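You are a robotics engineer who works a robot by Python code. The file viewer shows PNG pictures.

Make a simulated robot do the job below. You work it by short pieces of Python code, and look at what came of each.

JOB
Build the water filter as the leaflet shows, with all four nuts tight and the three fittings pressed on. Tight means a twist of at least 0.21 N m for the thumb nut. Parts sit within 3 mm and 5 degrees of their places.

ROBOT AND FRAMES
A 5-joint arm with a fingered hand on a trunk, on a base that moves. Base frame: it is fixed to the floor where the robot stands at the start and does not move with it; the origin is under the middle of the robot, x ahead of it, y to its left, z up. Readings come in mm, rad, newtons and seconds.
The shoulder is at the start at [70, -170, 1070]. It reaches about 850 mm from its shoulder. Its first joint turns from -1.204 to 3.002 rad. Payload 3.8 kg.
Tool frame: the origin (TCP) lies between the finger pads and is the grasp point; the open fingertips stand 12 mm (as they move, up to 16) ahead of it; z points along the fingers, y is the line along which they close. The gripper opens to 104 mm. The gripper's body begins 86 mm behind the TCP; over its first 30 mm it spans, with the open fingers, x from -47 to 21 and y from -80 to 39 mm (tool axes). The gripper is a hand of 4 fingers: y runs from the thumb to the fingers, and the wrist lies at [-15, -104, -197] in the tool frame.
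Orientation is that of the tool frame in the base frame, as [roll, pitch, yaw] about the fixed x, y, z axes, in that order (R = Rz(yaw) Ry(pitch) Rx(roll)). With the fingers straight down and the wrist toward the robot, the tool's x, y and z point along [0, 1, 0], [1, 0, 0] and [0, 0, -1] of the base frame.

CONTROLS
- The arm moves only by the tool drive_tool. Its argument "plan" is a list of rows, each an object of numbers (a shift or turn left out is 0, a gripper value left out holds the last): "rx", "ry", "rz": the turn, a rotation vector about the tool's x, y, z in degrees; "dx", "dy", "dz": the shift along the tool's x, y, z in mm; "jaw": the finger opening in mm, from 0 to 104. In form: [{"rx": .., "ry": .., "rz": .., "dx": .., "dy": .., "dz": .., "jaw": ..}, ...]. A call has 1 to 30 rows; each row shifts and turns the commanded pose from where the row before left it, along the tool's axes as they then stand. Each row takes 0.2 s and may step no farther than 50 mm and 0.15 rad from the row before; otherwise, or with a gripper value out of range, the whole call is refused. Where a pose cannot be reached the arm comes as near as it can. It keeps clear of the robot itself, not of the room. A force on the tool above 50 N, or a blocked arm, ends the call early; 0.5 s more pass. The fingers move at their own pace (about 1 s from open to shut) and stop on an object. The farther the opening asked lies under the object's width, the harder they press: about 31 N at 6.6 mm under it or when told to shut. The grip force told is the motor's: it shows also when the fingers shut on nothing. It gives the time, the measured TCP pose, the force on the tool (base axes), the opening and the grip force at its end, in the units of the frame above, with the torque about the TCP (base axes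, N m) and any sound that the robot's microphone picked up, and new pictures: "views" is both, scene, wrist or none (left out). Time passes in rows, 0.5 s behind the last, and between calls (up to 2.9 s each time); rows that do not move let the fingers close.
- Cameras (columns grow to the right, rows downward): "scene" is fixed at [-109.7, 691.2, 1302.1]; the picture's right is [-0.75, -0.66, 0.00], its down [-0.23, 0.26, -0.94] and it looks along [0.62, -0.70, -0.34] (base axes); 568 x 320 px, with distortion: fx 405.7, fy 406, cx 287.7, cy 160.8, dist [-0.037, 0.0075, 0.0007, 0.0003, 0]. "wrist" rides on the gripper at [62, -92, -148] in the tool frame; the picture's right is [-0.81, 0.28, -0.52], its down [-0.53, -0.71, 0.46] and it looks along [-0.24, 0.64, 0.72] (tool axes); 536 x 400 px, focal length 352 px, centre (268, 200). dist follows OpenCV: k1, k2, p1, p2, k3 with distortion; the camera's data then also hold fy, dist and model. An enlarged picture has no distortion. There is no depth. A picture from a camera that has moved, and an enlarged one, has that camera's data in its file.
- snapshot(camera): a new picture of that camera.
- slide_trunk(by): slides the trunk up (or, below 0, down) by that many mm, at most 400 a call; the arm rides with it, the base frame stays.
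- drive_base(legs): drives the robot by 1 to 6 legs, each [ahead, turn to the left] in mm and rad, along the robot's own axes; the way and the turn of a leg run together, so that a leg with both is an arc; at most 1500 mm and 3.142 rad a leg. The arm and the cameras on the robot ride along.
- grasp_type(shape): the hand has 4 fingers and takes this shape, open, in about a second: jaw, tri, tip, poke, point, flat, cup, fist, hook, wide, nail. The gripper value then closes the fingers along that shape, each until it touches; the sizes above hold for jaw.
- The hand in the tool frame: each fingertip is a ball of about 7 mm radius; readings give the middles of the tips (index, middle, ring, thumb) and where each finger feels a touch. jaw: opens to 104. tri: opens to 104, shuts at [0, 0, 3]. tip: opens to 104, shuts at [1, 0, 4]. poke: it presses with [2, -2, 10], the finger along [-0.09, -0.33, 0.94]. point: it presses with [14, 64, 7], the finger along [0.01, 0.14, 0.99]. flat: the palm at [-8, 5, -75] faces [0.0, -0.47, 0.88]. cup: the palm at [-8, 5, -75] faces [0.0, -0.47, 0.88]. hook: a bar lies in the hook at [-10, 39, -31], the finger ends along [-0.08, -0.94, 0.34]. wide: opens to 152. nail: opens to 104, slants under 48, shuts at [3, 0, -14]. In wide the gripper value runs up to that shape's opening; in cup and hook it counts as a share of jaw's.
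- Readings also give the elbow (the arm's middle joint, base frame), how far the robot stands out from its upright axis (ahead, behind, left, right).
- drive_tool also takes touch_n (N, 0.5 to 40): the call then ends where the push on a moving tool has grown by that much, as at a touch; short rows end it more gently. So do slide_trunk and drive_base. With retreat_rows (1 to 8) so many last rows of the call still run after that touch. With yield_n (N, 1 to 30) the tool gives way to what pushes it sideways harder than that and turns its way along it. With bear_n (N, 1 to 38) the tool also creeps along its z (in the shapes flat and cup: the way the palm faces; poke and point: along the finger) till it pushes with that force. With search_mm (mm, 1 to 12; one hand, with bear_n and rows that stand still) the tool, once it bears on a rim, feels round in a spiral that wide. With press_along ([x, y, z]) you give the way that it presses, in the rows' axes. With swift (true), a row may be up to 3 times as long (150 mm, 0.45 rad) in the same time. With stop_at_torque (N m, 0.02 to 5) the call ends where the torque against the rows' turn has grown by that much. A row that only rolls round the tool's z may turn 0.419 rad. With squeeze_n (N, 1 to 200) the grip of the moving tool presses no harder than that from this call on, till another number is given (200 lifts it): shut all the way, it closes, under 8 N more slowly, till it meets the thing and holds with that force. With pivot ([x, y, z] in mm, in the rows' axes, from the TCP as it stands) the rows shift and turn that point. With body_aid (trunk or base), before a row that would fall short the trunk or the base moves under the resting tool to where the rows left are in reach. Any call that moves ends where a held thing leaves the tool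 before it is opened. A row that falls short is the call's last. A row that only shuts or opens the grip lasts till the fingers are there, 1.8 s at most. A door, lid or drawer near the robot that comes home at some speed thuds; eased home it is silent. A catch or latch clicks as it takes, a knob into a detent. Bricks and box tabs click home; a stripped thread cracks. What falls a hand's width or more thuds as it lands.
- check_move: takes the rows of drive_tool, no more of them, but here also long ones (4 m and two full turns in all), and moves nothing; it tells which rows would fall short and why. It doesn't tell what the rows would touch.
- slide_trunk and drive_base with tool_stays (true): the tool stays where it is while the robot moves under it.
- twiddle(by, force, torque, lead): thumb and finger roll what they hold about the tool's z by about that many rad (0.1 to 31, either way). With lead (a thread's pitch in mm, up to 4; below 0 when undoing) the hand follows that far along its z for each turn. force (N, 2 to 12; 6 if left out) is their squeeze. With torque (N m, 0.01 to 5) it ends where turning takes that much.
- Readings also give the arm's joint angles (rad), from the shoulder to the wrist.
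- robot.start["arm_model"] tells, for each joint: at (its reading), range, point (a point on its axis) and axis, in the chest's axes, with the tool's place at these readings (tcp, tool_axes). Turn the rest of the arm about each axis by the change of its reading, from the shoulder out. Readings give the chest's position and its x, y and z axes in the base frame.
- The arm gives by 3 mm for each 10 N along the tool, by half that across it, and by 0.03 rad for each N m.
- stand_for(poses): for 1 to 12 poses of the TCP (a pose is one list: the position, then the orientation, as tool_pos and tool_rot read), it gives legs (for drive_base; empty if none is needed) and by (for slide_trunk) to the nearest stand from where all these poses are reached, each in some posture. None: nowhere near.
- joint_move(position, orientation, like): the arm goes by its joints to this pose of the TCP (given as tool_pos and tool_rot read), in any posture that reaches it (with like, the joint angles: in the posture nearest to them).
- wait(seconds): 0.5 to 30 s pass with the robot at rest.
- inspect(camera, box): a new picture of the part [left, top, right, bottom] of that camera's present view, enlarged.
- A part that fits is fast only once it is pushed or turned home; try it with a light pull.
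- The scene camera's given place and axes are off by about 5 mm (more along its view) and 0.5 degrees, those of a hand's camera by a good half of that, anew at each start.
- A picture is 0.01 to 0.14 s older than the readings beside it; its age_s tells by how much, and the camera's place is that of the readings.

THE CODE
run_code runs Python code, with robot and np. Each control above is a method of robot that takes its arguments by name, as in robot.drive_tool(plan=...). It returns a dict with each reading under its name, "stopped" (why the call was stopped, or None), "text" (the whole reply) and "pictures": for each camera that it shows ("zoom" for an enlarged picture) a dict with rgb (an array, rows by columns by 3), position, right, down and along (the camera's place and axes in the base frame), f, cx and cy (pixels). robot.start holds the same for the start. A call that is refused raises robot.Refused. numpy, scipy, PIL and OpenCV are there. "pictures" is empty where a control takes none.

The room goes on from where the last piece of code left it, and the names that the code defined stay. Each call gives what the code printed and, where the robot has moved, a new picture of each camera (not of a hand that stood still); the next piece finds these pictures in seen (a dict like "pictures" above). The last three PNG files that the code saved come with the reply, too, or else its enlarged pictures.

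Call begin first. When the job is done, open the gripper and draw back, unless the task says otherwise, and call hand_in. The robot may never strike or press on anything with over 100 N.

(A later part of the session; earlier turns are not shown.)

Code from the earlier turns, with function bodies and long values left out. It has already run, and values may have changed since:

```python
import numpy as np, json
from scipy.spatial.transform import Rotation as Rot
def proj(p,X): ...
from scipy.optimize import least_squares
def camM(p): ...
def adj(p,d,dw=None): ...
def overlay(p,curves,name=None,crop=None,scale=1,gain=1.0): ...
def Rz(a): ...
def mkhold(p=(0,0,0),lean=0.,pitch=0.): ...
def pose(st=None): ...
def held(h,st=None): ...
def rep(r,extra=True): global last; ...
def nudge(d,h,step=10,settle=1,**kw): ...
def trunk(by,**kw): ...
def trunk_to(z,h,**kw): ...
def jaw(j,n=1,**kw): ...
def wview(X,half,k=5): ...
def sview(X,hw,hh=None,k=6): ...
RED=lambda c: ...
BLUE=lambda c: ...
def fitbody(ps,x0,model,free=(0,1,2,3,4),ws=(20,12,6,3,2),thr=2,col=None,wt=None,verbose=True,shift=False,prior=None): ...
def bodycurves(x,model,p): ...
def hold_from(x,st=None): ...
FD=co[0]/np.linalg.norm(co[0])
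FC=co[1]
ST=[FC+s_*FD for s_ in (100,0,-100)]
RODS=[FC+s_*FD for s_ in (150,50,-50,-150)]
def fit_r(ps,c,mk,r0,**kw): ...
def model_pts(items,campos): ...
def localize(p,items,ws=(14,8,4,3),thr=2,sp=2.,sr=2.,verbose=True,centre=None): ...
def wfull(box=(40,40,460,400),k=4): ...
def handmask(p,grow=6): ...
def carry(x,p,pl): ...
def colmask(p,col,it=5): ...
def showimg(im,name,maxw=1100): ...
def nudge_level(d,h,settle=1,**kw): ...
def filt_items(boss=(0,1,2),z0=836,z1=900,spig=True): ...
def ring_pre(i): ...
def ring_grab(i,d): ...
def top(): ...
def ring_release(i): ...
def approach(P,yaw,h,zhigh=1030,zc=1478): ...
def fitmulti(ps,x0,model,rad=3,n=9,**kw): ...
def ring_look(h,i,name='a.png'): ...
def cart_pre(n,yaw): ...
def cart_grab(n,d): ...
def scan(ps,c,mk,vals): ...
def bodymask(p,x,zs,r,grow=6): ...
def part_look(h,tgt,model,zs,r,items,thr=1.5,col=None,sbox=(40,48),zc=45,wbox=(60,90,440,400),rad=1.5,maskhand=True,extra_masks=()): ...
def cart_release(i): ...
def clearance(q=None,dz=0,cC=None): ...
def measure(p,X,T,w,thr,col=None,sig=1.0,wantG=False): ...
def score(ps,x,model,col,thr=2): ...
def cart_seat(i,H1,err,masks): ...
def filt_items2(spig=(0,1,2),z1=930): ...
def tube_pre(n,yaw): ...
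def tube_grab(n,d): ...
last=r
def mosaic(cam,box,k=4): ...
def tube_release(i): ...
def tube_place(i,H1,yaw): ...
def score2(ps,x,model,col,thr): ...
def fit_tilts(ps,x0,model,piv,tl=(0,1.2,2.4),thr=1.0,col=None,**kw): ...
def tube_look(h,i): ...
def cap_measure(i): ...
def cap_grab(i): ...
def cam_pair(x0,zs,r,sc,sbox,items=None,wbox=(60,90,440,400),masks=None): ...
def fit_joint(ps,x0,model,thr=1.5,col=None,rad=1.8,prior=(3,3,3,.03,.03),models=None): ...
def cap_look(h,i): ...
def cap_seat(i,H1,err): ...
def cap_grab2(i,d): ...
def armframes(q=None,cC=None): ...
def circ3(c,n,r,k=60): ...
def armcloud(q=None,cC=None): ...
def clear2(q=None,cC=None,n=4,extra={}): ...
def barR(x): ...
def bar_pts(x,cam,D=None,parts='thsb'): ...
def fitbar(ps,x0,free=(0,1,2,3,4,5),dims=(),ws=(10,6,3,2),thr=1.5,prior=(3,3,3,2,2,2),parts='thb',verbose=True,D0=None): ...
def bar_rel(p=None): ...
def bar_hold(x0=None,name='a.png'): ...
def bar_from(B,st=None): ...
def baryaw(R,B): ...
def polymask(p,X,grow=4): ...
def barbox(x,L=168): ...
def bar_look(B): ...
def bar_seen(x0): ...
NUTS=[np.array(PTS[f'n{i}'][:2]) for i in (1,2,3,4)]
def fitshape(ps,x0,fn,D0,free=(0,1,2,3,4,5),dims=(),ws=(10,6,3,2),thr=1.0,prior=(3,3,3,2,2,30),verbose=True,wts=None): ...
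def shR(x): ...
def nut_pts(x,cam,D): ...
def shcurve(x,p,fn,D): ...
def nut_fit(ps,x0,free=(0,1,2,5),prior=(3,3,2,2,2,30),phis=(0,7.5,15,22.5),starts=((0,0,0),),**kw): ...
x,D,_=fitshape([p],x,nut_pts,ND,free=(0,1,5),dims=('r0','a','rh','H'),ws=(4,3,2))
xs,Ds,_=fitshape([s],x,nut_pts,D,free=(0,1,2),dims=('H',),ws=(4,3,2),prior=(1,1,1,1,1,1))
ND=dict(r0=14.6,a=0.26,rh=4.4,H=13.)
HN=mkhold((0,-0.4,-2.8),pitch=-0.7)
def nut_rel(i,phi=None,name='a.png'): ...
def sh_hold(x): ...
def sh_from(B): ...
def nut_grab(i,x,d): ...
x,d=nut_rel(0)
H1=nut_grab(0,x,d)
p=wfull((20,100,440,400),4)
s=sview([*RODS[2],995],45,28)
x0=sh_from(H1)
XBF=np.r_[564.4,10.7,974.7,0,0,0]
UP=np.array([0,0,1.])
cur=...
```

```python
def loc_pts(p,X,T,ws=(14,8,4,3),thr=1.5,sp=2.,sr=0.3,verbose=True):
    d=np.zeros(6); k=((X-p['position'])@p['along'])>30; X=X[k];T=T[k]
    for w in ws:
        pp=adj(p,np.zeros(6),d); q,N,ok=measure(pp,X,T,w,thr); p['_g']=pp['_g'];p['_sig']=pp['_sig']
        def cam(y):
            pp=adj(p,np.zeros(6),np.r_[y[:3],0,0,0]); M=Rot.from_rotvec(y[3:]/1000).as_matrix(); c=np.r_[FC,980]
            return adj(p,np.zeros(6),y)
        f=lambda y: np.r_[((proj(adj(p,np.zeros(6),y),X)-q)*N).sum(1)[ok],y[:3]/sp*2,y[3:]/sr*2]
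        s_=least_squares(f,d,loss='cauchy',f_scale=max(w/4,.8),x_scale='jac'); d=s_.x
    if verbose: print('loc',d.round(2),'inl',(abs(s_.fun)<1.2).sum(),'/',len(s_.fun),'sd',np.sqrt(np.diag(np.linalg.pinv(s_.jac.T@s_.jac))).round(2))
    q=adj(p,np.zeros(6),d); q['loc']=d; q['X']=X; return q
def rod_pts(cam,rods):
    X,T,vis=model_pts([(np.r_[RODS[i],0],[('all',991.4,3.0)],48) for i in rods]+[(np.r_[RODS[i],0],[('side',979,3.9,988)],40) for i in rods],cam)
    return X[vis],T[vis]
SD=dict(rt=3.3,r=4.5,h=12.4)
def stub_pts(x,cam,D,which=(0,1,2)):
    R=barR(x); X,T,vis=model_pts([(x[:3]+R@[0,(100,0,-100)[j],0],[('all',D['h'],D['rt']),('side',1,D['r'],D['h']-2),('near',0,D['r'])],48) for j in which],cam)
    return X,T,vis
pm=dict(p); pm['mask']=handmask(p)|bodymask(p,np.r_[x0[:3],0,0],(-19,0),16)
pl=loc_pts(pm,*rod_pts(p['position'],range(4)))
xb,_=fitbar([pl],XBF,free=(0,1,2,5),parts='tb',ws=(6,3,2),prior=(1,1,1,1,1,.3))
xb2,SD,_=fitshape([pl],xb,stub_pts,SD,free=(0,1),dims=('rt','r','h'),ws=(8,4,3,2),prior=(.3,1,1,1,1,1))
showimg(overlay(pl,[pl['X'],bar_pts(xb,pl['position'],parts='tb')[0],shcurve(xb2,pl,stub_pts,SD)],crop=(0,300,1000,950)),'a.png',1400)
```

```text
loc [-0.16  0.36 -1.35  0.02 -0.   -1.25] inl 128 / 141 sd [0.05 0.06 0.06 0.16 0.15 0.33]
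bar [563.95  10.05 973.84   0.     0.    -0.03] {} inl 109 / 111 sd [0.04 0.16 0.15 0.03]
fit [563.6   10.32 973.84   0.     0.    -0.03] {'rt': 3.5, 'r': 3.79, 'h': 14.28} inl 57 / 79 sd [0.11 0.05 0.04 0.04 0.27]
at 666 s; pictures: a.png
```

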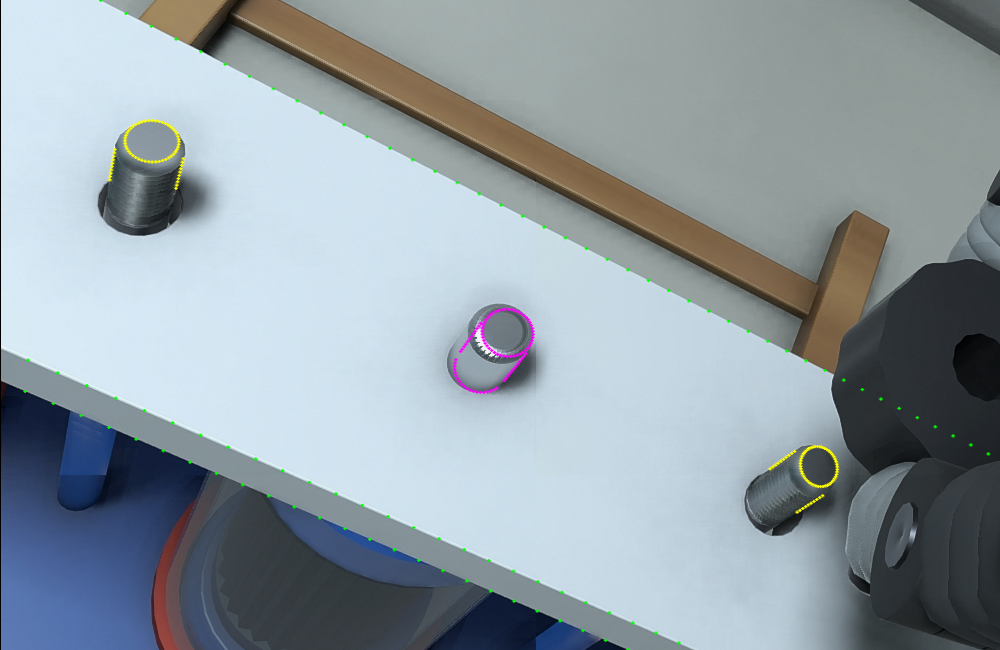

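```python
SD=dict(r=4.5,h=11.6)
def stub_pts(x,cam,D,which=(0,1,2)):
    R=barR(x); X,T,vis=model_pts([(x[:3]+R@[0,(100,0,-100)[j],0],[('far',D['h'],D['r']),('side',1,D['r'],D['h']-2),('near',0,D['r'])],64) for j in which],cam)
    return X,T,vis
xb2,SD,_=fitshape([pl],xb+[0,.8,0,0,0,0],stub_pts,SD,free=(0,1),dims=('r','h'),ws=(5,3,2),prior=(.3,1,1,1,1,1))
showimg(overlay(pl,[pl['X'],bar_pts(xb,pl['position'],parts='tb')[0],shcurve(xb2,pl,stub_pts,SD)],crop=(0,300,1000,950)),'a.png',1400)
def shcarry(x,p,pl):
    D=camM(pl)@camM(p).T; M=D@shR(x); a=M[:,2]; ax=np.cross([0,0,1],a); rv=ax/max(np.linalg.norm(ax),1e-9)*np.arccos(np.clip(a[2],-1,1)); M2=Rot.from_rotvec(rv).as_matrix().T@M
    return np.r_[pl['position']+D@(x[:3]-p['position']),np.degrees(rv[:2]),np.degrees(np.arctan2(M2[1,0],M2[0,0]))]
xn=shcarry(x0,p,pl); print(xn, (xn[:3]+shR(xn)@[0,0,-19])[:2]-RODS[2])
```

```text
fit [564.2   10.86 973.84   0.     0.    -0.03] {'r': 4.51, 'h': 11.91} inl 87 / 89 sd [0.05 0.03 0.03 0.19]
[ 556.31   -39.358 1036.783   -0.032    0.103   11.805] [-0.554 -1.379]
at 666 s; pictures: a.png
```

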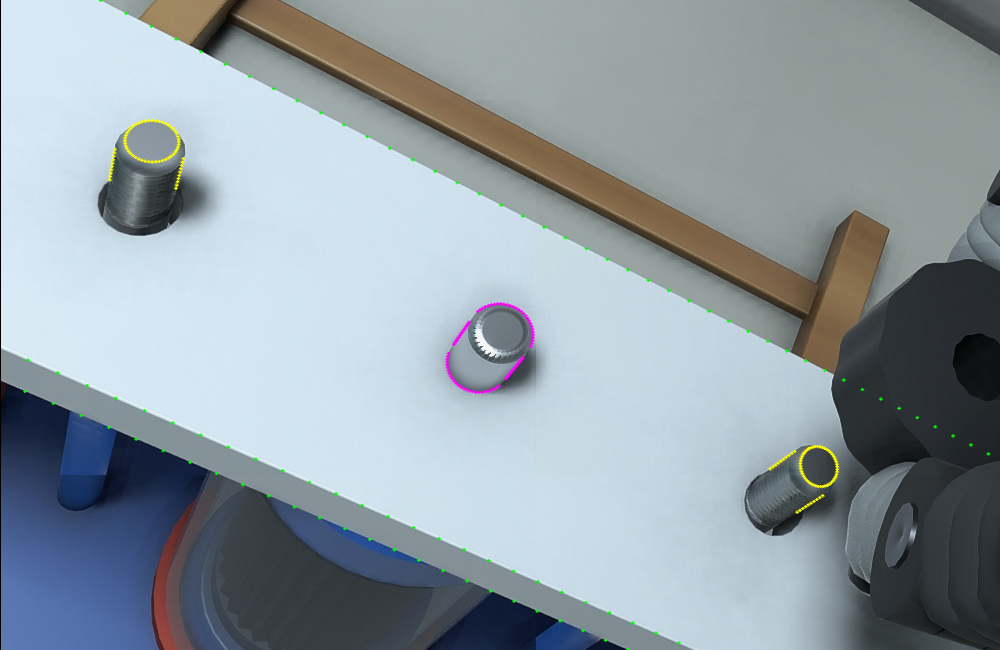

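```python
XBF=np.r_[564.15,10.7,974.1,0,0,-0.03]; SD=dict(r=4.5,h=11.7)
ONROD={}; ONSTUB={}
def top_marks(cam,skip=()):
    Xs=[];Ts=[]
    rods=[i for i in range(4) if i not in ONROD and i not in skip]
    if rods: X,T=rod_pts(cam,rods); Xs.append(X);Ts.append(T)
    st=[j for j in range(3) if j not in ONSTUB]
    if st: X,T,v=stub_pts(XBF,cam,SD,st); Xs.append(X[v]);Ts.append(T[v])
    X,T=bar_pts(XBF,cam,parts='tb'); Xs.append(X);Ts.append(T)
    return np.vstack(Xs),np.vstack(Ts)
def top_mask(p,xheld,zs,r,wrist):
    m=bodymask(p,np.r_[xheld[:3],0,0],zs,r)
    if wrist: m|=handmask(p)
    for i,z in ONROD.items(): m|=bodymask(p,np.r_[RODS[i],z,0,0],(-19,0),15.5)
    for j,(h_,r_) in ONSTUB.items(): m|=bodymask(p,np.r_[ST[j],974,0,0],(0,h_),r_)
    return m
def nut_look(B,i,show=True):
    x0=sh_from(B); p=wfull((20,130,440,400),4); s=sview([*RODS[i],995],45,28)
    pm=dict(p); pm['mask']=top_mask(p,x0,(-19,0),16,True); pl=loc_pts(pm,*top_marks(p['position']))
    sm=dict(s); sm['mask']=top_mask(s,x0,(-19,0),16,False); sl=loc_pts(sm,*top_marks(s['position']),ws=(6,4,3),sp=1.,sr=0.05)
    pl['mask']=handmask(p); sl.pop('mask')
    x1=shcarry(x0,p,pl)
    xw=nut_fit([pl],x1,free=(0,1,2,3,4,5),prior=(2,2,.3,2,2,30),phis=(0,10,-10),ws=(10,5,3,2))
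    t,R=pose(); tp=np.array(last['fingertips'])[3]; th=t+R@tp
    sl['mask']=polymask(sl,np.array([th+[a,b,c] for a in (-8,8) for b in (-8,8) for c in (-10,50)]),2)
    xb_=nut_fit([pl,sl],xw,free=(0,1,2,3,4,5),prior=(2,2,1,2,2,30),phis=(0,),ws=(5,3,2))
    Bn=sh_hold(shcarry(xb_,pl,p))
    for nm,xx in (('wrist',xw),('both',xb_)):
        b=xx[:3]+shR(xx)@[0,0,-19]; err=np.r_[RODS[i]-b[:2],b[2]-991.4]; print(nm,'to rod',err.round(2),'tilt',xx[3:5].round(1))
    if show:
        showimg(overlay(pl,[pl['X'],shcurve(xb_,pl,nut_pts,ND)],gain=1.0),'a.png',1200); showimg(overlay(sl,[sl['X'],shcurve(xb_,sl,nut_pts,ND)],scale=2.5,gain=1.2),'b.png',1300)
    return Bn,err
nudge([0.55,1.3,0],H1)
trunk(991.4+19+6-xn[2],touch_n=2)
H1,err=nut_look(H1,2)
```

```text
t=666.8 pos=[557.1, -37.4, 1032.9] yaw=-12.0 zc=1461.3 F=[-0.1, 0.2, 0.5] M=[-0.02, -0.01, -0.01] op=22.8 g=7.3 {'touch': [[-0.9, 14.0, 4.0], None, None, [0.9, -14.7, 3.0]]} 
t=668.7 pos=[556.4, -38.6, 1013.5] yaw=-12.0 zc=1443.1 F=[-0.6, 0.2, -0.8] M=[0.02, 0.01, -0.01] op=23.3 g=7.1 {'touch': [[-0.6, 13.3, 3.8], None, None, [1.2, -14.5, 3.4]]} 
loc [ 0.1  -0.72 -0.64  3.67 -0.03  0.13] inl 293 / 340 sd [0.06 0.17 0.11 0.74 0.17 0.39]
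loc [ 0.04  0.14 -0.33  0.    0.    0.  ] inl 462 / 578 sd [0.3  0.33 0.15 0.02 0.02 0.03]
nut [ 556.46  -38.22 1016.4     0.19   -0.45   12.21] inliers [107, 107, 107]
nut [ 556.26  -38.07 1016.75    0.15   -0.54   12.28] inliers [198]
hold p [ 0.68 -0.29 -4.17] lean, pitch [-0.41 -0.93]
wrist to rod [0.22 0.17 6.  ] tilt [ 0.2 -0.4]
both to rod [0.39 0.03 6.35] tilt [ 0.1 -0.5]
at 669 s; pictures: scene, wrist, a.png, b.png
```

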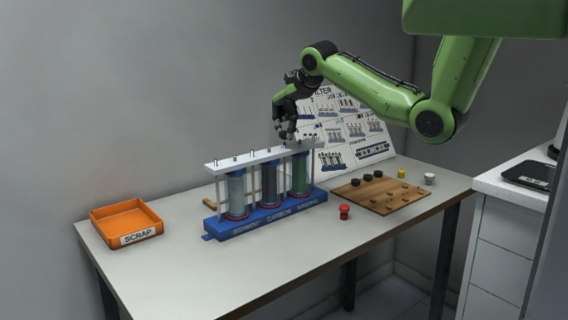

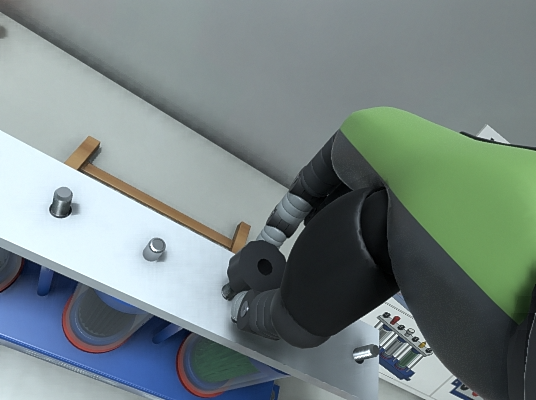

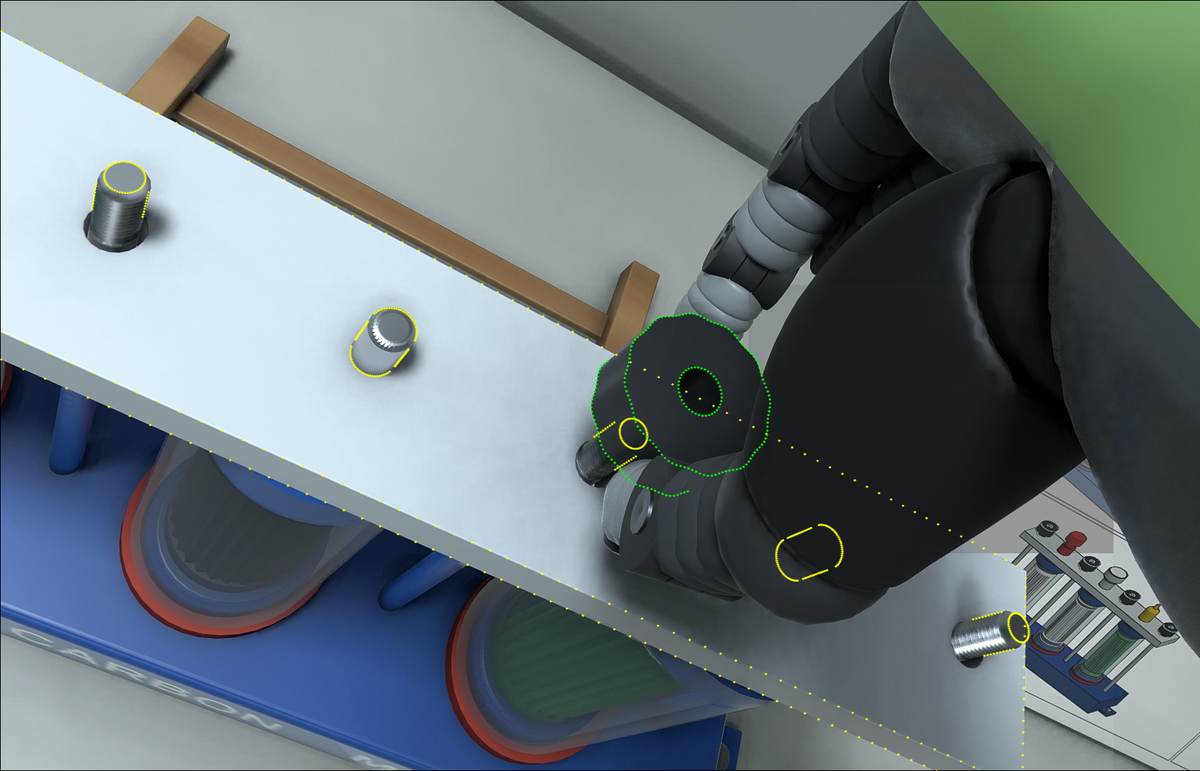

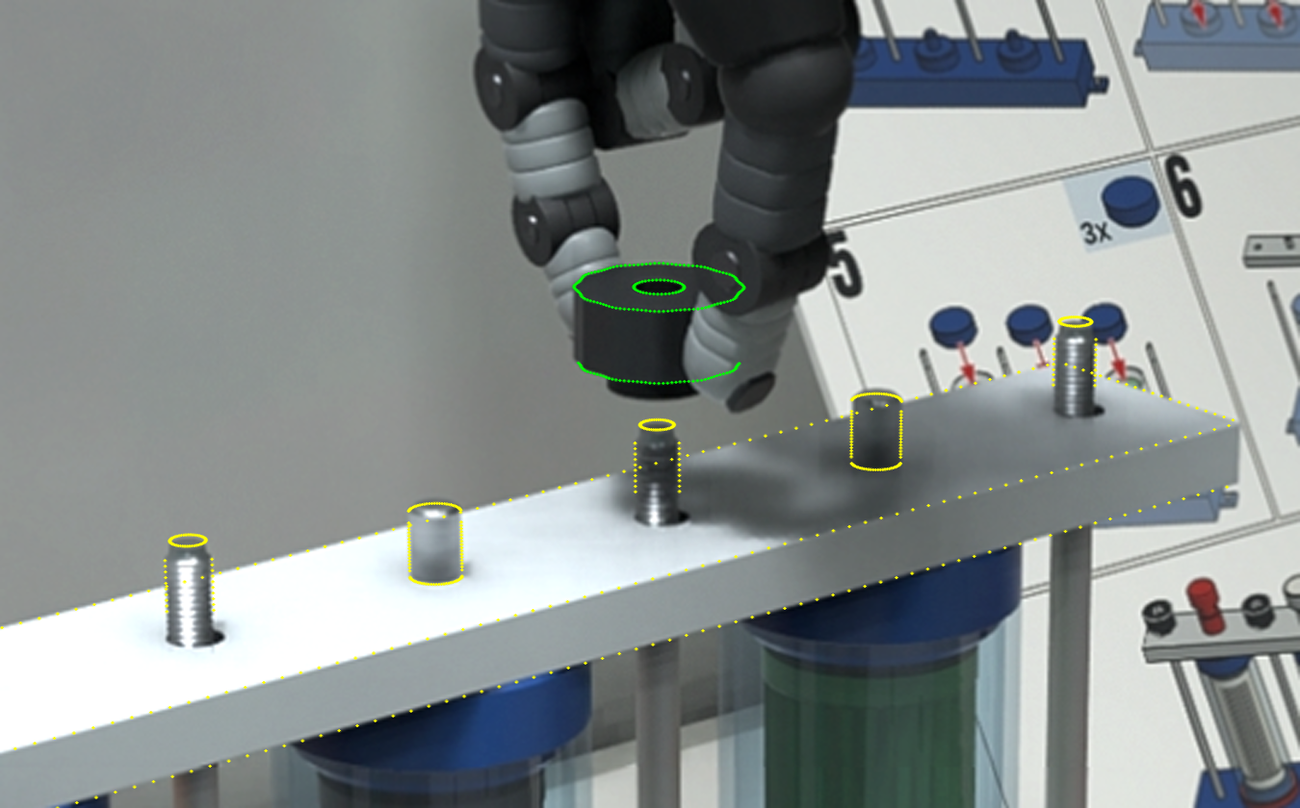

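```python
r=trunk(-18,touch_n=2)
rep(robot.wait(seconds=1))
H1,err=nut_look(H1,2)
print(last['text'])
```

```text
t=670.5 pos=[556.5, -38.2, 995.9] yaw=-12.0 zc=1421.8 F=[0.2, -0.1, -0.3] M=[0.0, 0.0, 0.01] op=23.3 g=7.8 {'touch': [[0.4, 14.5, 4.3], None, None, [0.6, -14.1, 2.5]]} 
t=671.5 pos=[556.4, -38.2, 995.9] yaw=-12.0 zc=1422.0 F=[0.6, 0.1, -0.2] M=[-0.01, 0.03, -0.01] op=23.3 g=7.4 {'mean force': [0.15, 0.24, 0.11], 'touch': [[-0.3, 13.5, 3.8], None, None, [0.8, -13.6, 3.2]]} 
loc [ 0.27 -1.17 -0.76  3.13 -0.03  0.03] inl 261 / 345 sd [0.04 0.08 0.06 0.41 0.16 0.15]
loc [ 0.03  0.15 -0.35  0.    0.    0.  ] inl 433 / 539 sd [0.3  0.33 0.16 0.03 0.02 0.03]
nut [556.43 -38.22 999.03   0.15  -0.39  12.08] inliers [106, 106, 105]
nut [556.64 -38.38 998.65   0.22  -0.47  12.19] inliers [197]
hold p [ 0.55 -0.05 -3.74] lean, pitch [-0.32 -1.02]
wrist to rod [  0.26   0.18 -11.37] tilt [ 0.1 -0.4]
both to rod [  0.03   0.32 -11.75] tilt [ 0.2 -0.5]
time: 671.5
tool_pos: [556.4, -38.2, 995.9]
tool_rot: [3.116, -0.008, 1.362]
wrist_force: [0.6, 0.1, -0.2]
mean force: [0.15, 0.24, 0.11]
moment: [-0.01, 0.03, -0.01]
opening: 23.3
grasp_force: 7.4
shape: tip
fingertips: [[1.5, 18.7, 3.9], [-7.2, -1.4, -58.4], [-24.5, -4.3, -65.6], [1.2, -20.0, 2.3]]
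touch: [[-0.3, 13.5, 3.8], -, -, [0.8, -13.6, 3.2]]
joint angles: [0.194, 0.169, 0.0, 1.801, 0.0, -1.346, 0.283]
elbow: [175.4, -50.7, 1096.3]
trunk travel left (down, up): [-876.0, 64.0]
robot x, y, heading: [3.4, 166.2, 0.05]
stands out: [589.0, 272.0, 309.0, 309.0]
chest position: [1.7, 167.7, 1422.0]
chest axes: [[0.9989, 0.0472, -0.0001], [-0.0472, 0.9989, 0.0002], [0.0001, -0.0002, 1.0]]
at 672 s; pictures: scene, wrist, a.png, b.png
```

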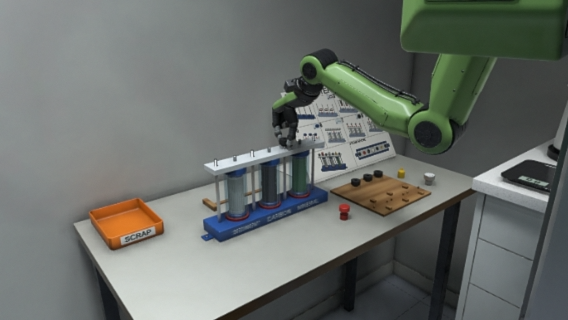

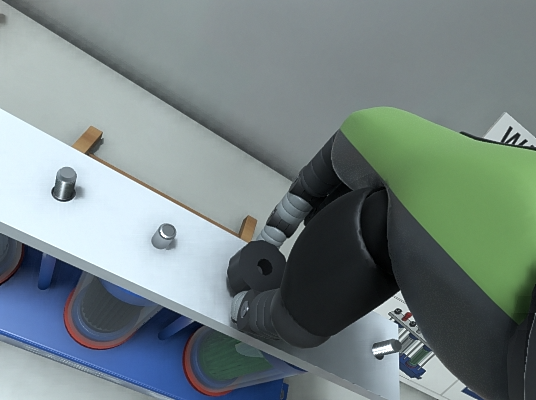

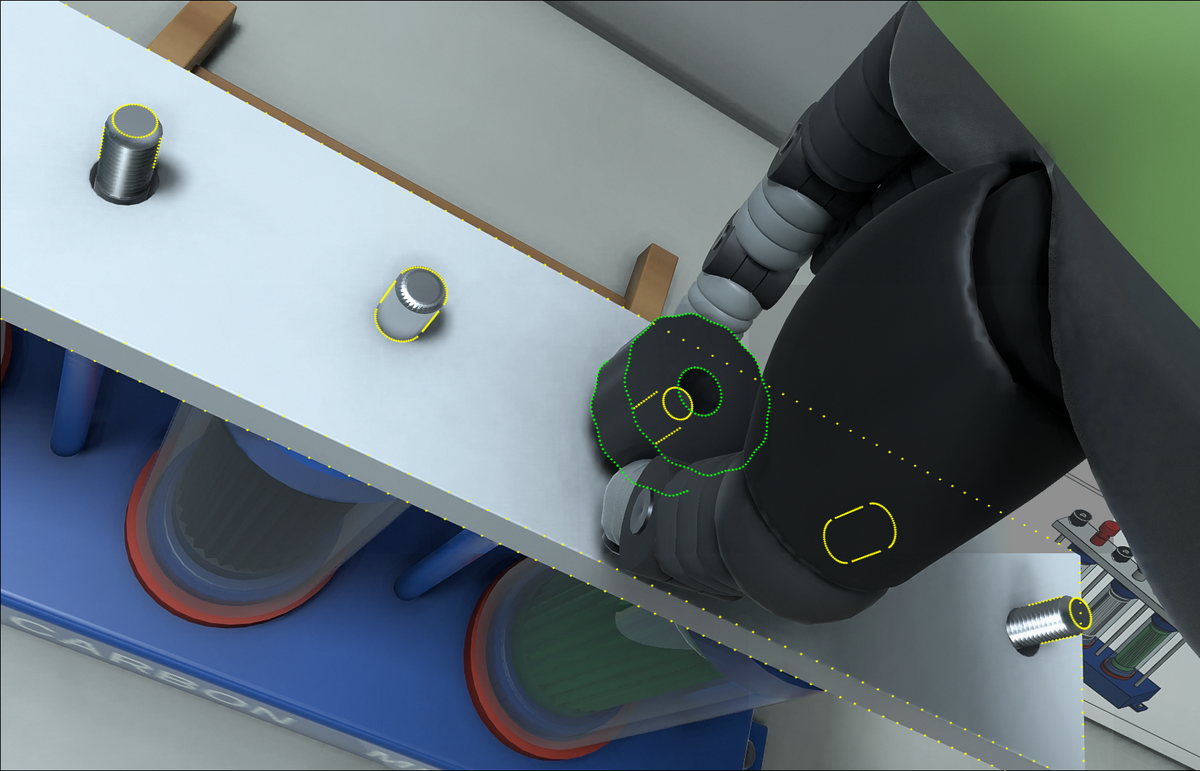

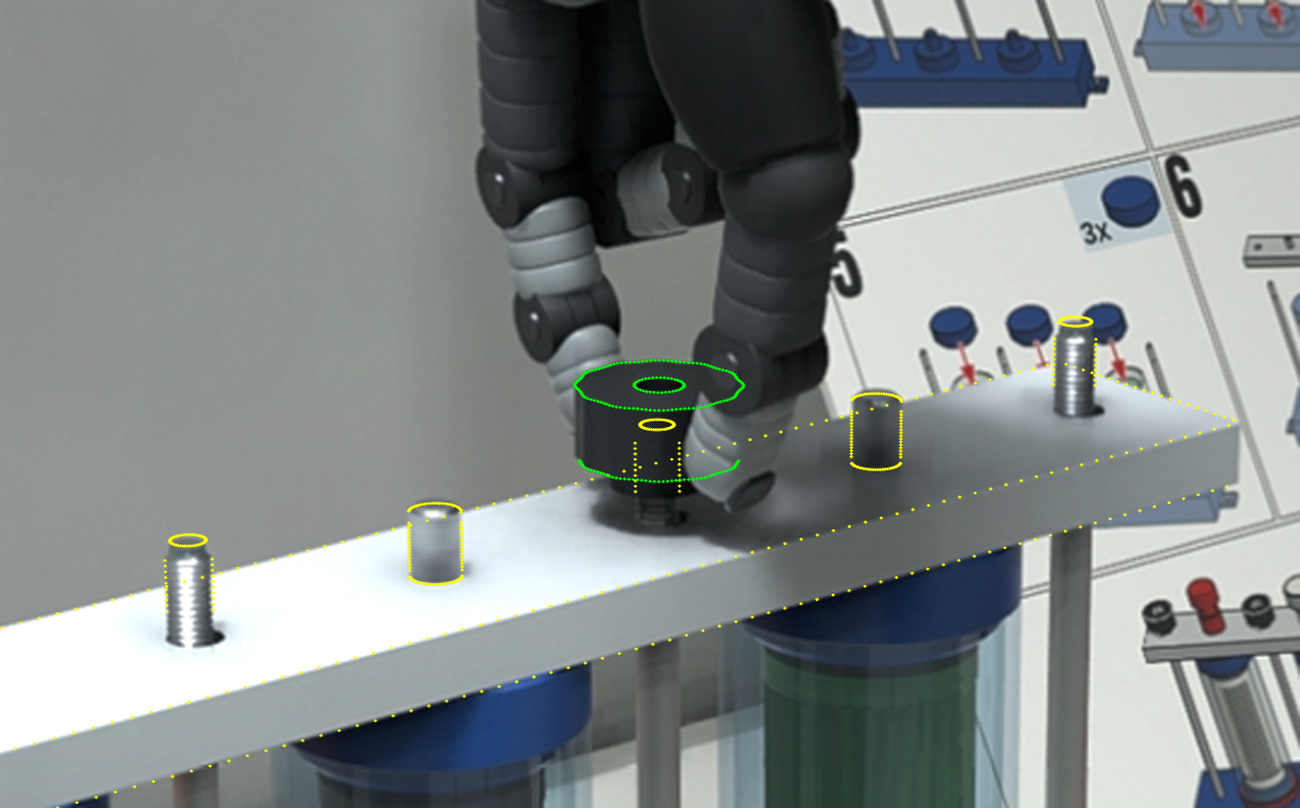

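```python
r=trunk(-7,touch_n=2)
rep(robot.wait(seconds=1))
H1,err=nut_look(H1,2)
s=sview([*RODS[2],985],14,11); showimg(overlay(s,[],scale=5,gain=2.0),'c.png',900)
```

```text
t=672.6 pos=[556.5, -38.4, 990.4] yaw=-12.0 zc=1417.6 F=[0.3, -0.5, 0.0] M=[-0.03, 0.02, 0.01] op=23.4 g=7.4 {'touch': [[1.0, 14.6, 4.0], None, None, [0.5, -13.6, 2.3]]} STOP: the force on the tool changed by as much as was asked; the commanded pose is now the measured one
t=673.6 pos=[556.5, -38.5, 990.1] yaw=-12.0 zc=1417.7 F=[-0.1, -0.1, 0.3] M=[-0.01, 0.02, 0.03] op=25.6 g=6.9 {'mean force': [0.02, -0.85, 0.11], 'touch': [[-0.3, 13.9, 4.0], None, None, [1.0, -15.0, 2.6]]} 
loc [ 0.7  -1.12  1.05  3.3  -0.05  1.72] inl 270 / 346 sd [0.06 0.14 0.09 0.67 0.19 0.38]
loc [ 0.04  0.14 -0.35  0.    0.    0.  ] inl 427 / 537 sd [0.3  0.33 0.15 0.03 0.02 0.03]
nut [557.6  -38.81 994.79   0.21   0.16  12.34] inliers [105, 105, 104]
nut [557.4  -38.67 995.14   0.13   0.26  12.19] inliers [198]
hold p [ 0.38  0.1  -4.24] lean, pitch [-0.58 -1.71]
wrist to rod [ -0.72   0.76 -15.61] tilt [0.2 0.2]
both to rod [ -0.48   0.63 -15.25] tilt [0.1 0.3]
at 674 s; pictures: scene, wrist, a.png, b.png, c.png
```

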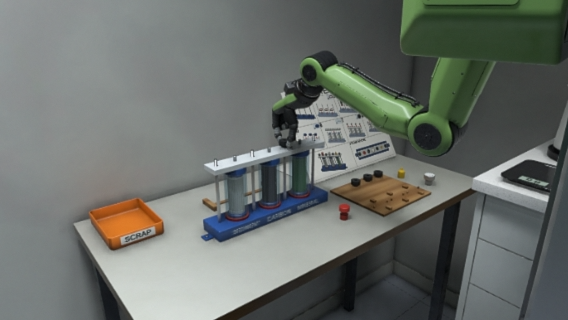

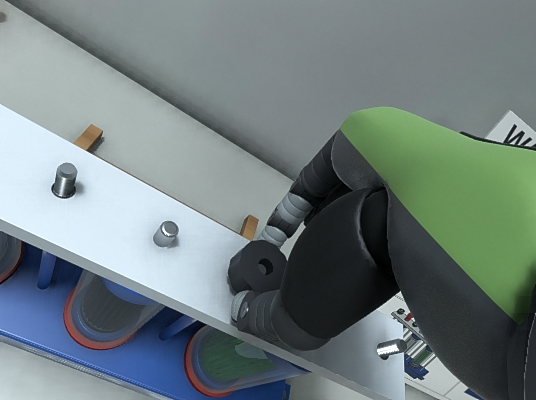

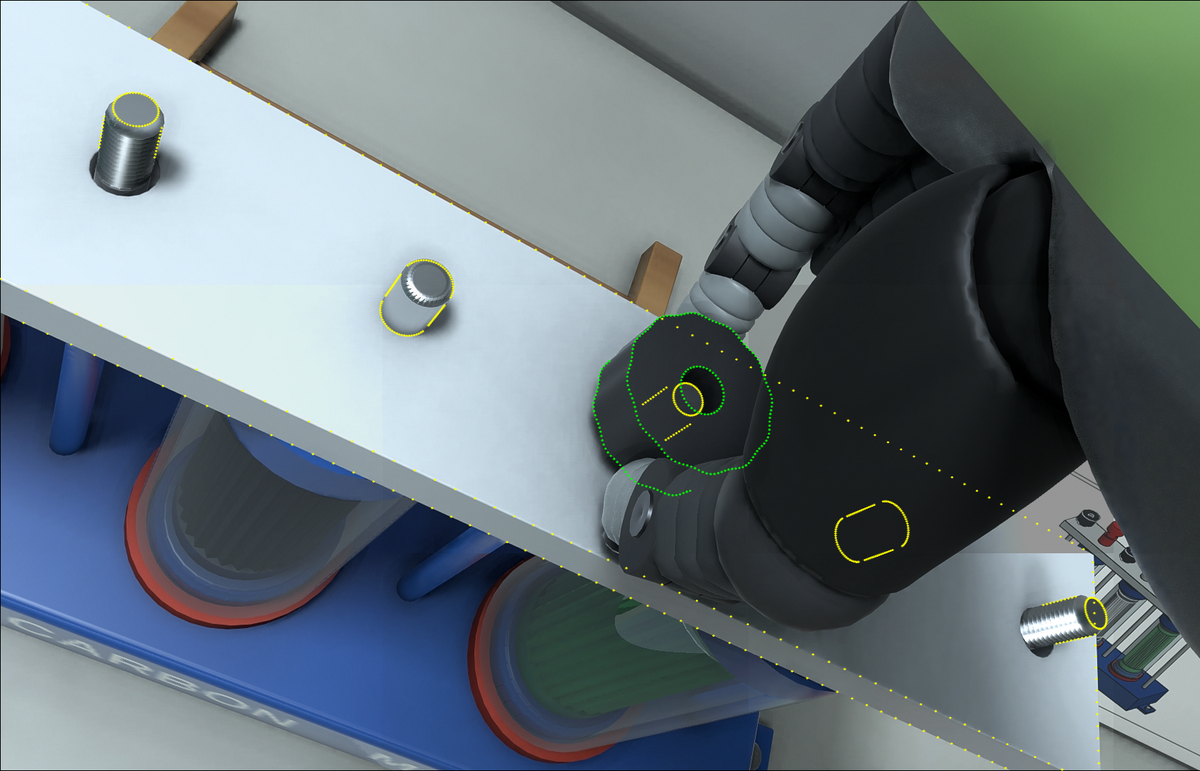

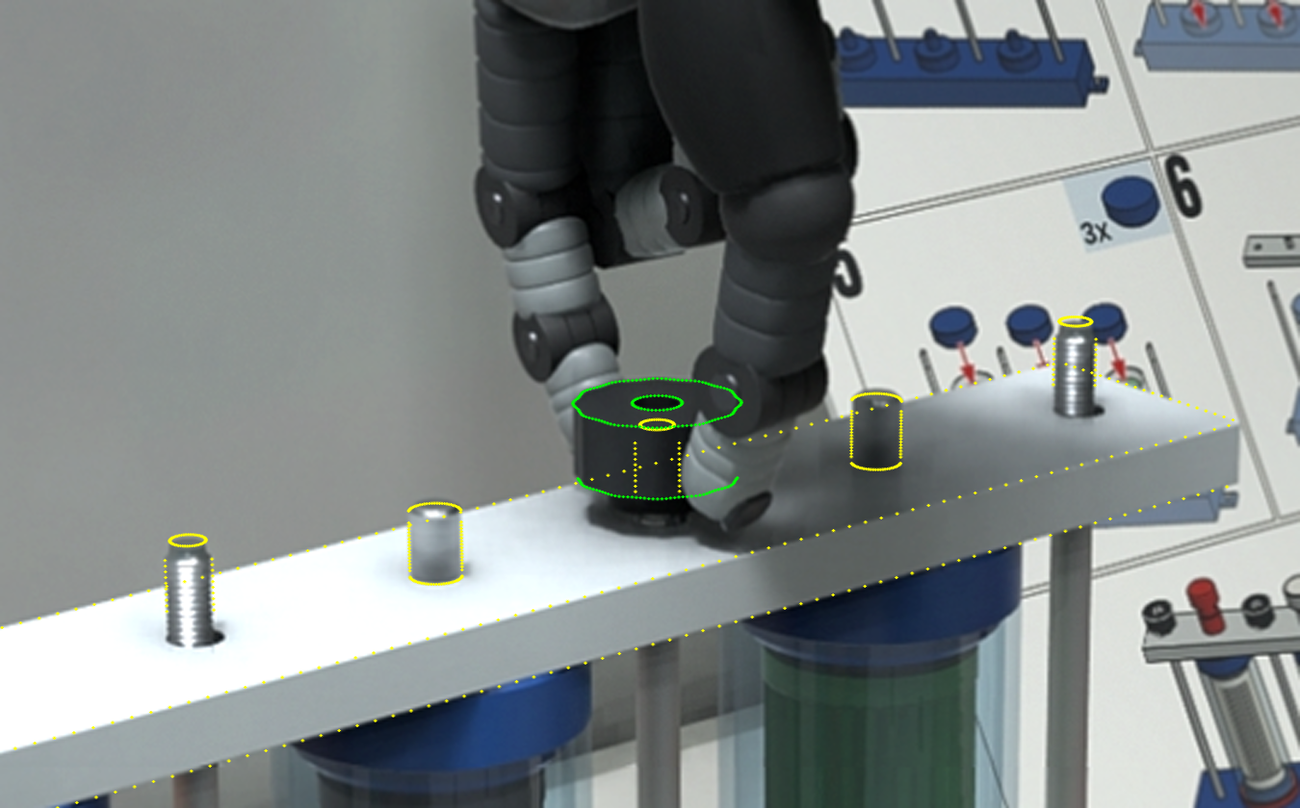

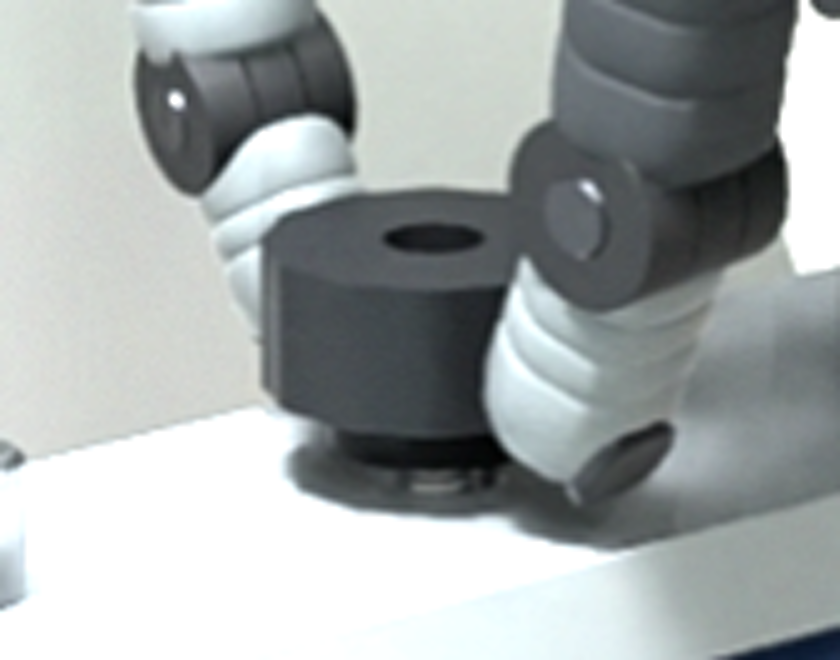

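```python
r=rep(robot.twiddle(by=3.14,force=6,lead=0.8,torque=0.1)); print(r['text'])
def nut_z(i,z0=995,name='c.png',show=True):
    s=sview([*RODS[i],988],45,28); x0=np.r_[RODS[i],z0,0,0,0]
    sm=dict(s); sm['mask']=top_mask(s,x0,(-19,0),16,False); sl=loc_pts(sm,*top_marks(s['position'],skip=(i,)),ws=(6,4,3),sp=1.,sr=0.05,verbose=False); sl.pop('mask')
    t,R=pose(); th=t+R@np.array(last['fingertips'])[3]
    sl['mask']=polymask(sl,np.array([th+[a,b,c] for a in (-8,8) for b in (-8,8) for c in (-10,50)]),2)
    x=nut_fit([sl],x0,free=(0,1,2,5),prior=(.3,.3,3,2,2,30),phis=(0,10,20),starts=((0,0,0),(0,0,-1.5),(0,0,-3),(0,0,1.5)),ws=(5,3,2))
    if show:
        u,v=proj(sl,np.r_[RODS[i],985])[0]; showimg(overlay(sl,[shcurve(x,sl,nut_pts,ND)],scale=5,gain=2.0,crop=(u-90,v-70,u+90,v+60)),name,900)
    return x
x=nut_z(2)
```

```text
t=684.5 pos=[556.4, -38.5, 990.1] yaw=-12.0 zc=1417.7 F=[0.1, -0.1, 0.2] M=[-0.01, 0.03, 0.03] op=29.0 g=0.0 {'fingers rolled': 3.142, 'strokes': 5} 
time: 684.5
tool_pos: [556.4, -38.5, 990.1]
tool_rot: [3.116, -0.008, 1.361]
wrist_force: [0.1, -0.1, 0.2]
moment: [-0.01, 0.03, 0.03]
opening: 29.0
grasp_force: 0.0
shape: tip
fingertips: [[7.9, 21.8, 4.9], [-7.5, -3.8, -50.9], [-24.9, -4.8, -60.4], [-7.0, -21.4, 3.4]]
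joint angles: [0.194, 0.169, 0.0, 1.801, 0.0, -1.344, 0.284]
elbow: [175.1, -52.1, 1095.3]
trunk travel left (down, up): [-872.0, 68.0]
robot x, y, heading: [3.4, 166.2, 0.05]
stands out: [593.0, 272.0, 309.0, 309.0]
chest position: [1.2, 168.1, 1417.7]
chest axes: [[0.9989, 0.0472, 0.0], [-0.0472, 0.9989, 0.0002], [0.0, -0.0002, 1.0]]
fingers rolled: 3.142
strokes: 5
nut [556.79 -38.04 994.51   0.     0.    10.57] inliers [154, 153, 153, 152, 150, 150]
at 684 s; pictures: scene, wrist, c.png
```

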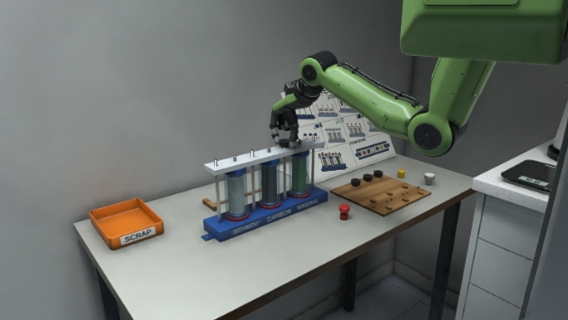

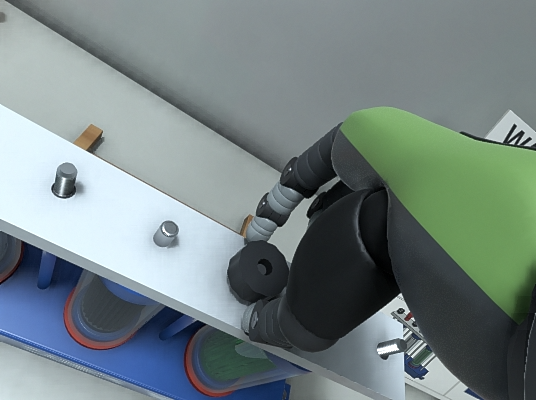

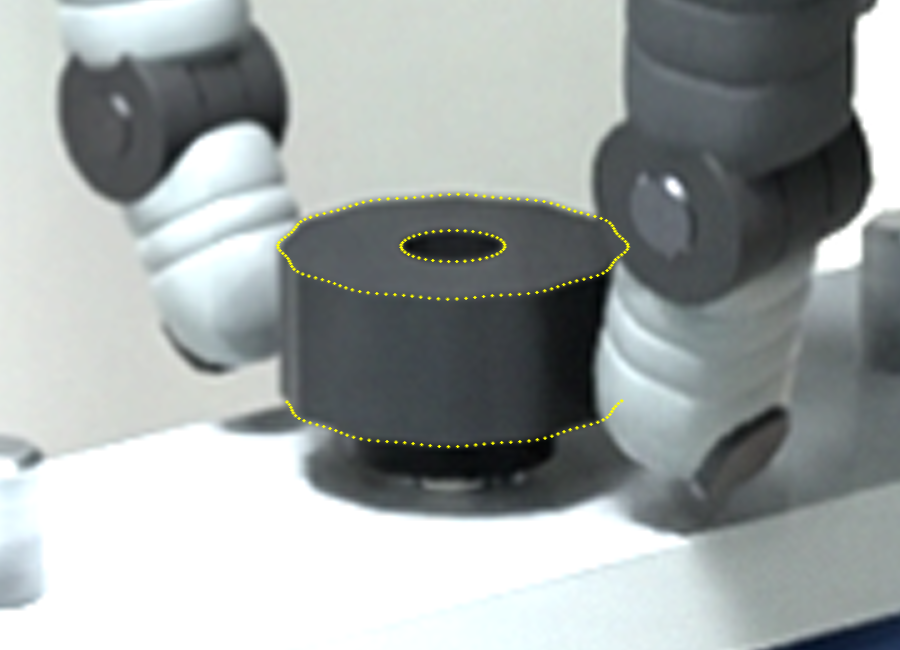

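```python
r=rep(robot.twiddle(by=18,force=7,lead=0.8,torque=0.1)); print(r['text'])
x=nut_z(2,993)
```

```text
t=714.7 pos=[557.0, -38.5, 989.6] yaw=-12.0 zc=1417.7 F=[0.5, -0.2, -0.6] M=[0.02, 0.0, 0.0] op=31.2 g=0.1 {'mean force': [-1.18, -0.07, 0.03], 'fingers rolled': 10.297, 'strokes': 14} STOP: the twist at the wrist rose to the torque asked for
time: 714.7
tool_pos: [557.0, -38.5, 989.6]
tool_rot: [3.116, -0.008, 1.361]
wrist_force: [0.5, -0.2, -0.6]
mean force: [-1.18, -0.07, 0.03]
moment: [0.02, 0.0, 0.0]
opening: 31.2
grasp_force: 0.1
shape: tip
fingertips: [[0.4, 22.7, 3.6], [-7.7, -2.9, -50.9], [-24.7, -5.7, -58.0], [0.6, -23.9, 3.1]]
joint angles: [0.194, 0.169, 0.0, 1.796, 0.0, -1.339, 0.284]
elbow: [175.1, -52.1, 1095.3]
trunk travel left (down, up): [-872.0, 68.0]
robot x, y, heading: [3.4, 166.2, 0.05]
stands out: [593.0, 272.0, 309.0, 309.0]
chest position: [1.1, 168.2, 1417.7]
chest axes: [[0.9989, 0.0473, 0.0], [-0.0473, 0.9989, 0.0001], [0.0, -0.0001, 1.0]]
fingers rolled: 10.297
strokes: 14
stopped: the twist at the wrist rose to the torque asked for
nut [556.59 -38.05 992.17   0.     0.     9.25] inliers [112, 111, 111, 110, 110, 109]
at 715 s; pictures: scene, wrist, c.png
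```

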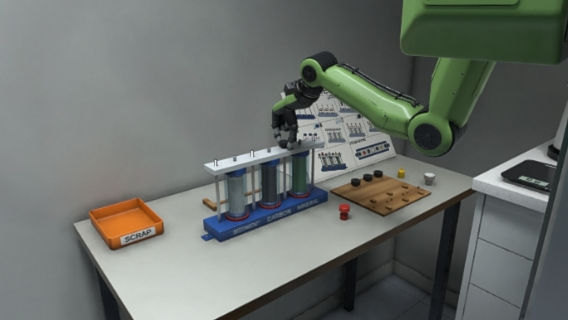

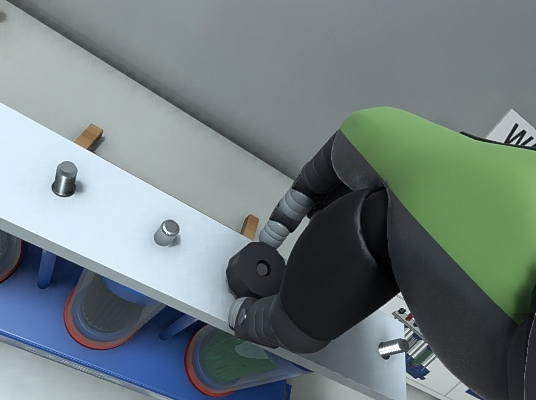

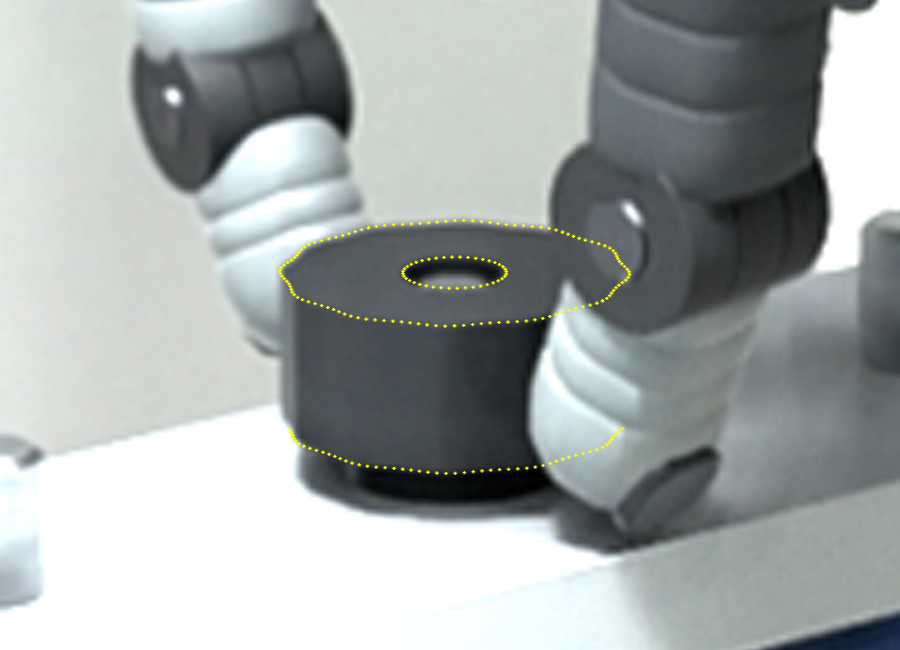

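```python
def nut_phase(i,z=992.2,name='a.png'):
    p=wview([*RODS[i],z-5],50,6); p['mask']=handmask(p)
    x=nut_fit([p],np.r_[RODS[i],z,0,0,0],free=(0,1,2,5),prior=(2,2,.5,2,2,30),ws=(14,8,4,2),thr=0.7)
    print('phase',round(x[5]%30,1),'nut in hand',(pose()[1].T@(x[:3]-pose()[0])).round(1)); showimg(overlay(p,[shcurve(x,p,nut_pts,ND)],gain=2.0),name,600); return x
nut_phase(2)
r=rep(robot.twiddle(by=3,force=12,lead=0.3,torque=0.28)); print(r['text'])
nut_phase(2,name='b.png')
x=nut_z(2,992)
```

```text
nut [556.85 -38.05 991.92   0.     0.     7.97] inliers [108, 107, 107, 57]
phase 8.0 nut in hand [ 0.4 -0.2 -2.3]
t=727.5 pos=[556.6, -40.3, 988.2] yaw=-12.1 zc=1417.6 F=[0.7, -0.8, -0.6] M=[-0.02, -0.01, -0.05] op=24.9 g=8.7 {'mean force': [0.61, -0.17, 0.24], 'touch': [[2.0, 13.2, 3.1], None, None, [-0.1, -14.9, 3.4]], 'fingers rolled': 1.082, 'strokes': 2} STOP: the wrist has no room to roll
time: 727.5
tool_pos: [556.6, -40.3, 988.2]
tool_rot: [3.116, -0.008, 1.36]
wrist_force: [0.7, -0.8, -0.6]
mean force: [0.61, -0.17, 0.24]
moment: [-0.02, -0.01, -0.05]
opening: 24.9
grasp_force: 8.7
shape: tip
fingertips: [[0.7, 18.1, 3.8], [-8.5, -2.4, -59.2], [-24.7, -5.2, -64.9], [0.1, -20.5, 3.0]]
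touch: [[2.0, 13.2, 3.1], -, -, [-0.1, -14.9, 3.4]]
joint angles: [0.194, 0.171, 0.0, 1.794, 0.0, -1.335, 0.284]
elbow: [175.1, -52.1, 1095.3]
trunk travel left (down, up): [-872.0, 68.0]
robot x, y, heading: [3.4, 166.2, 0.05]
stands out: [590.0, 272.0, 309.0, 309.0]
chest position: [1.3, 168.0, 1417.6]
chest axes: [[0.9989, 0.0472, -0.0001], [-0.0472, 0.9989, 0.0002], [0.0001, -0.0002, 1.0]]
fingers rolled: 1.082
strokes: 2
stopped: the wrist has no room to roll
nut [556.24 -39.12 991.     0.     0.     4.88] inliers [108, 107, 102, 49]
phase 4.9 nut in hand [ 1.1 -0.5 -2.8]
nut [556.79 -38.35 992.02   0.     0.     5.55] inliers [114, 114, 113, 113, 113, 112]
at 728 s; pictures: scene, wrist, a.png, b.png, c.png
```

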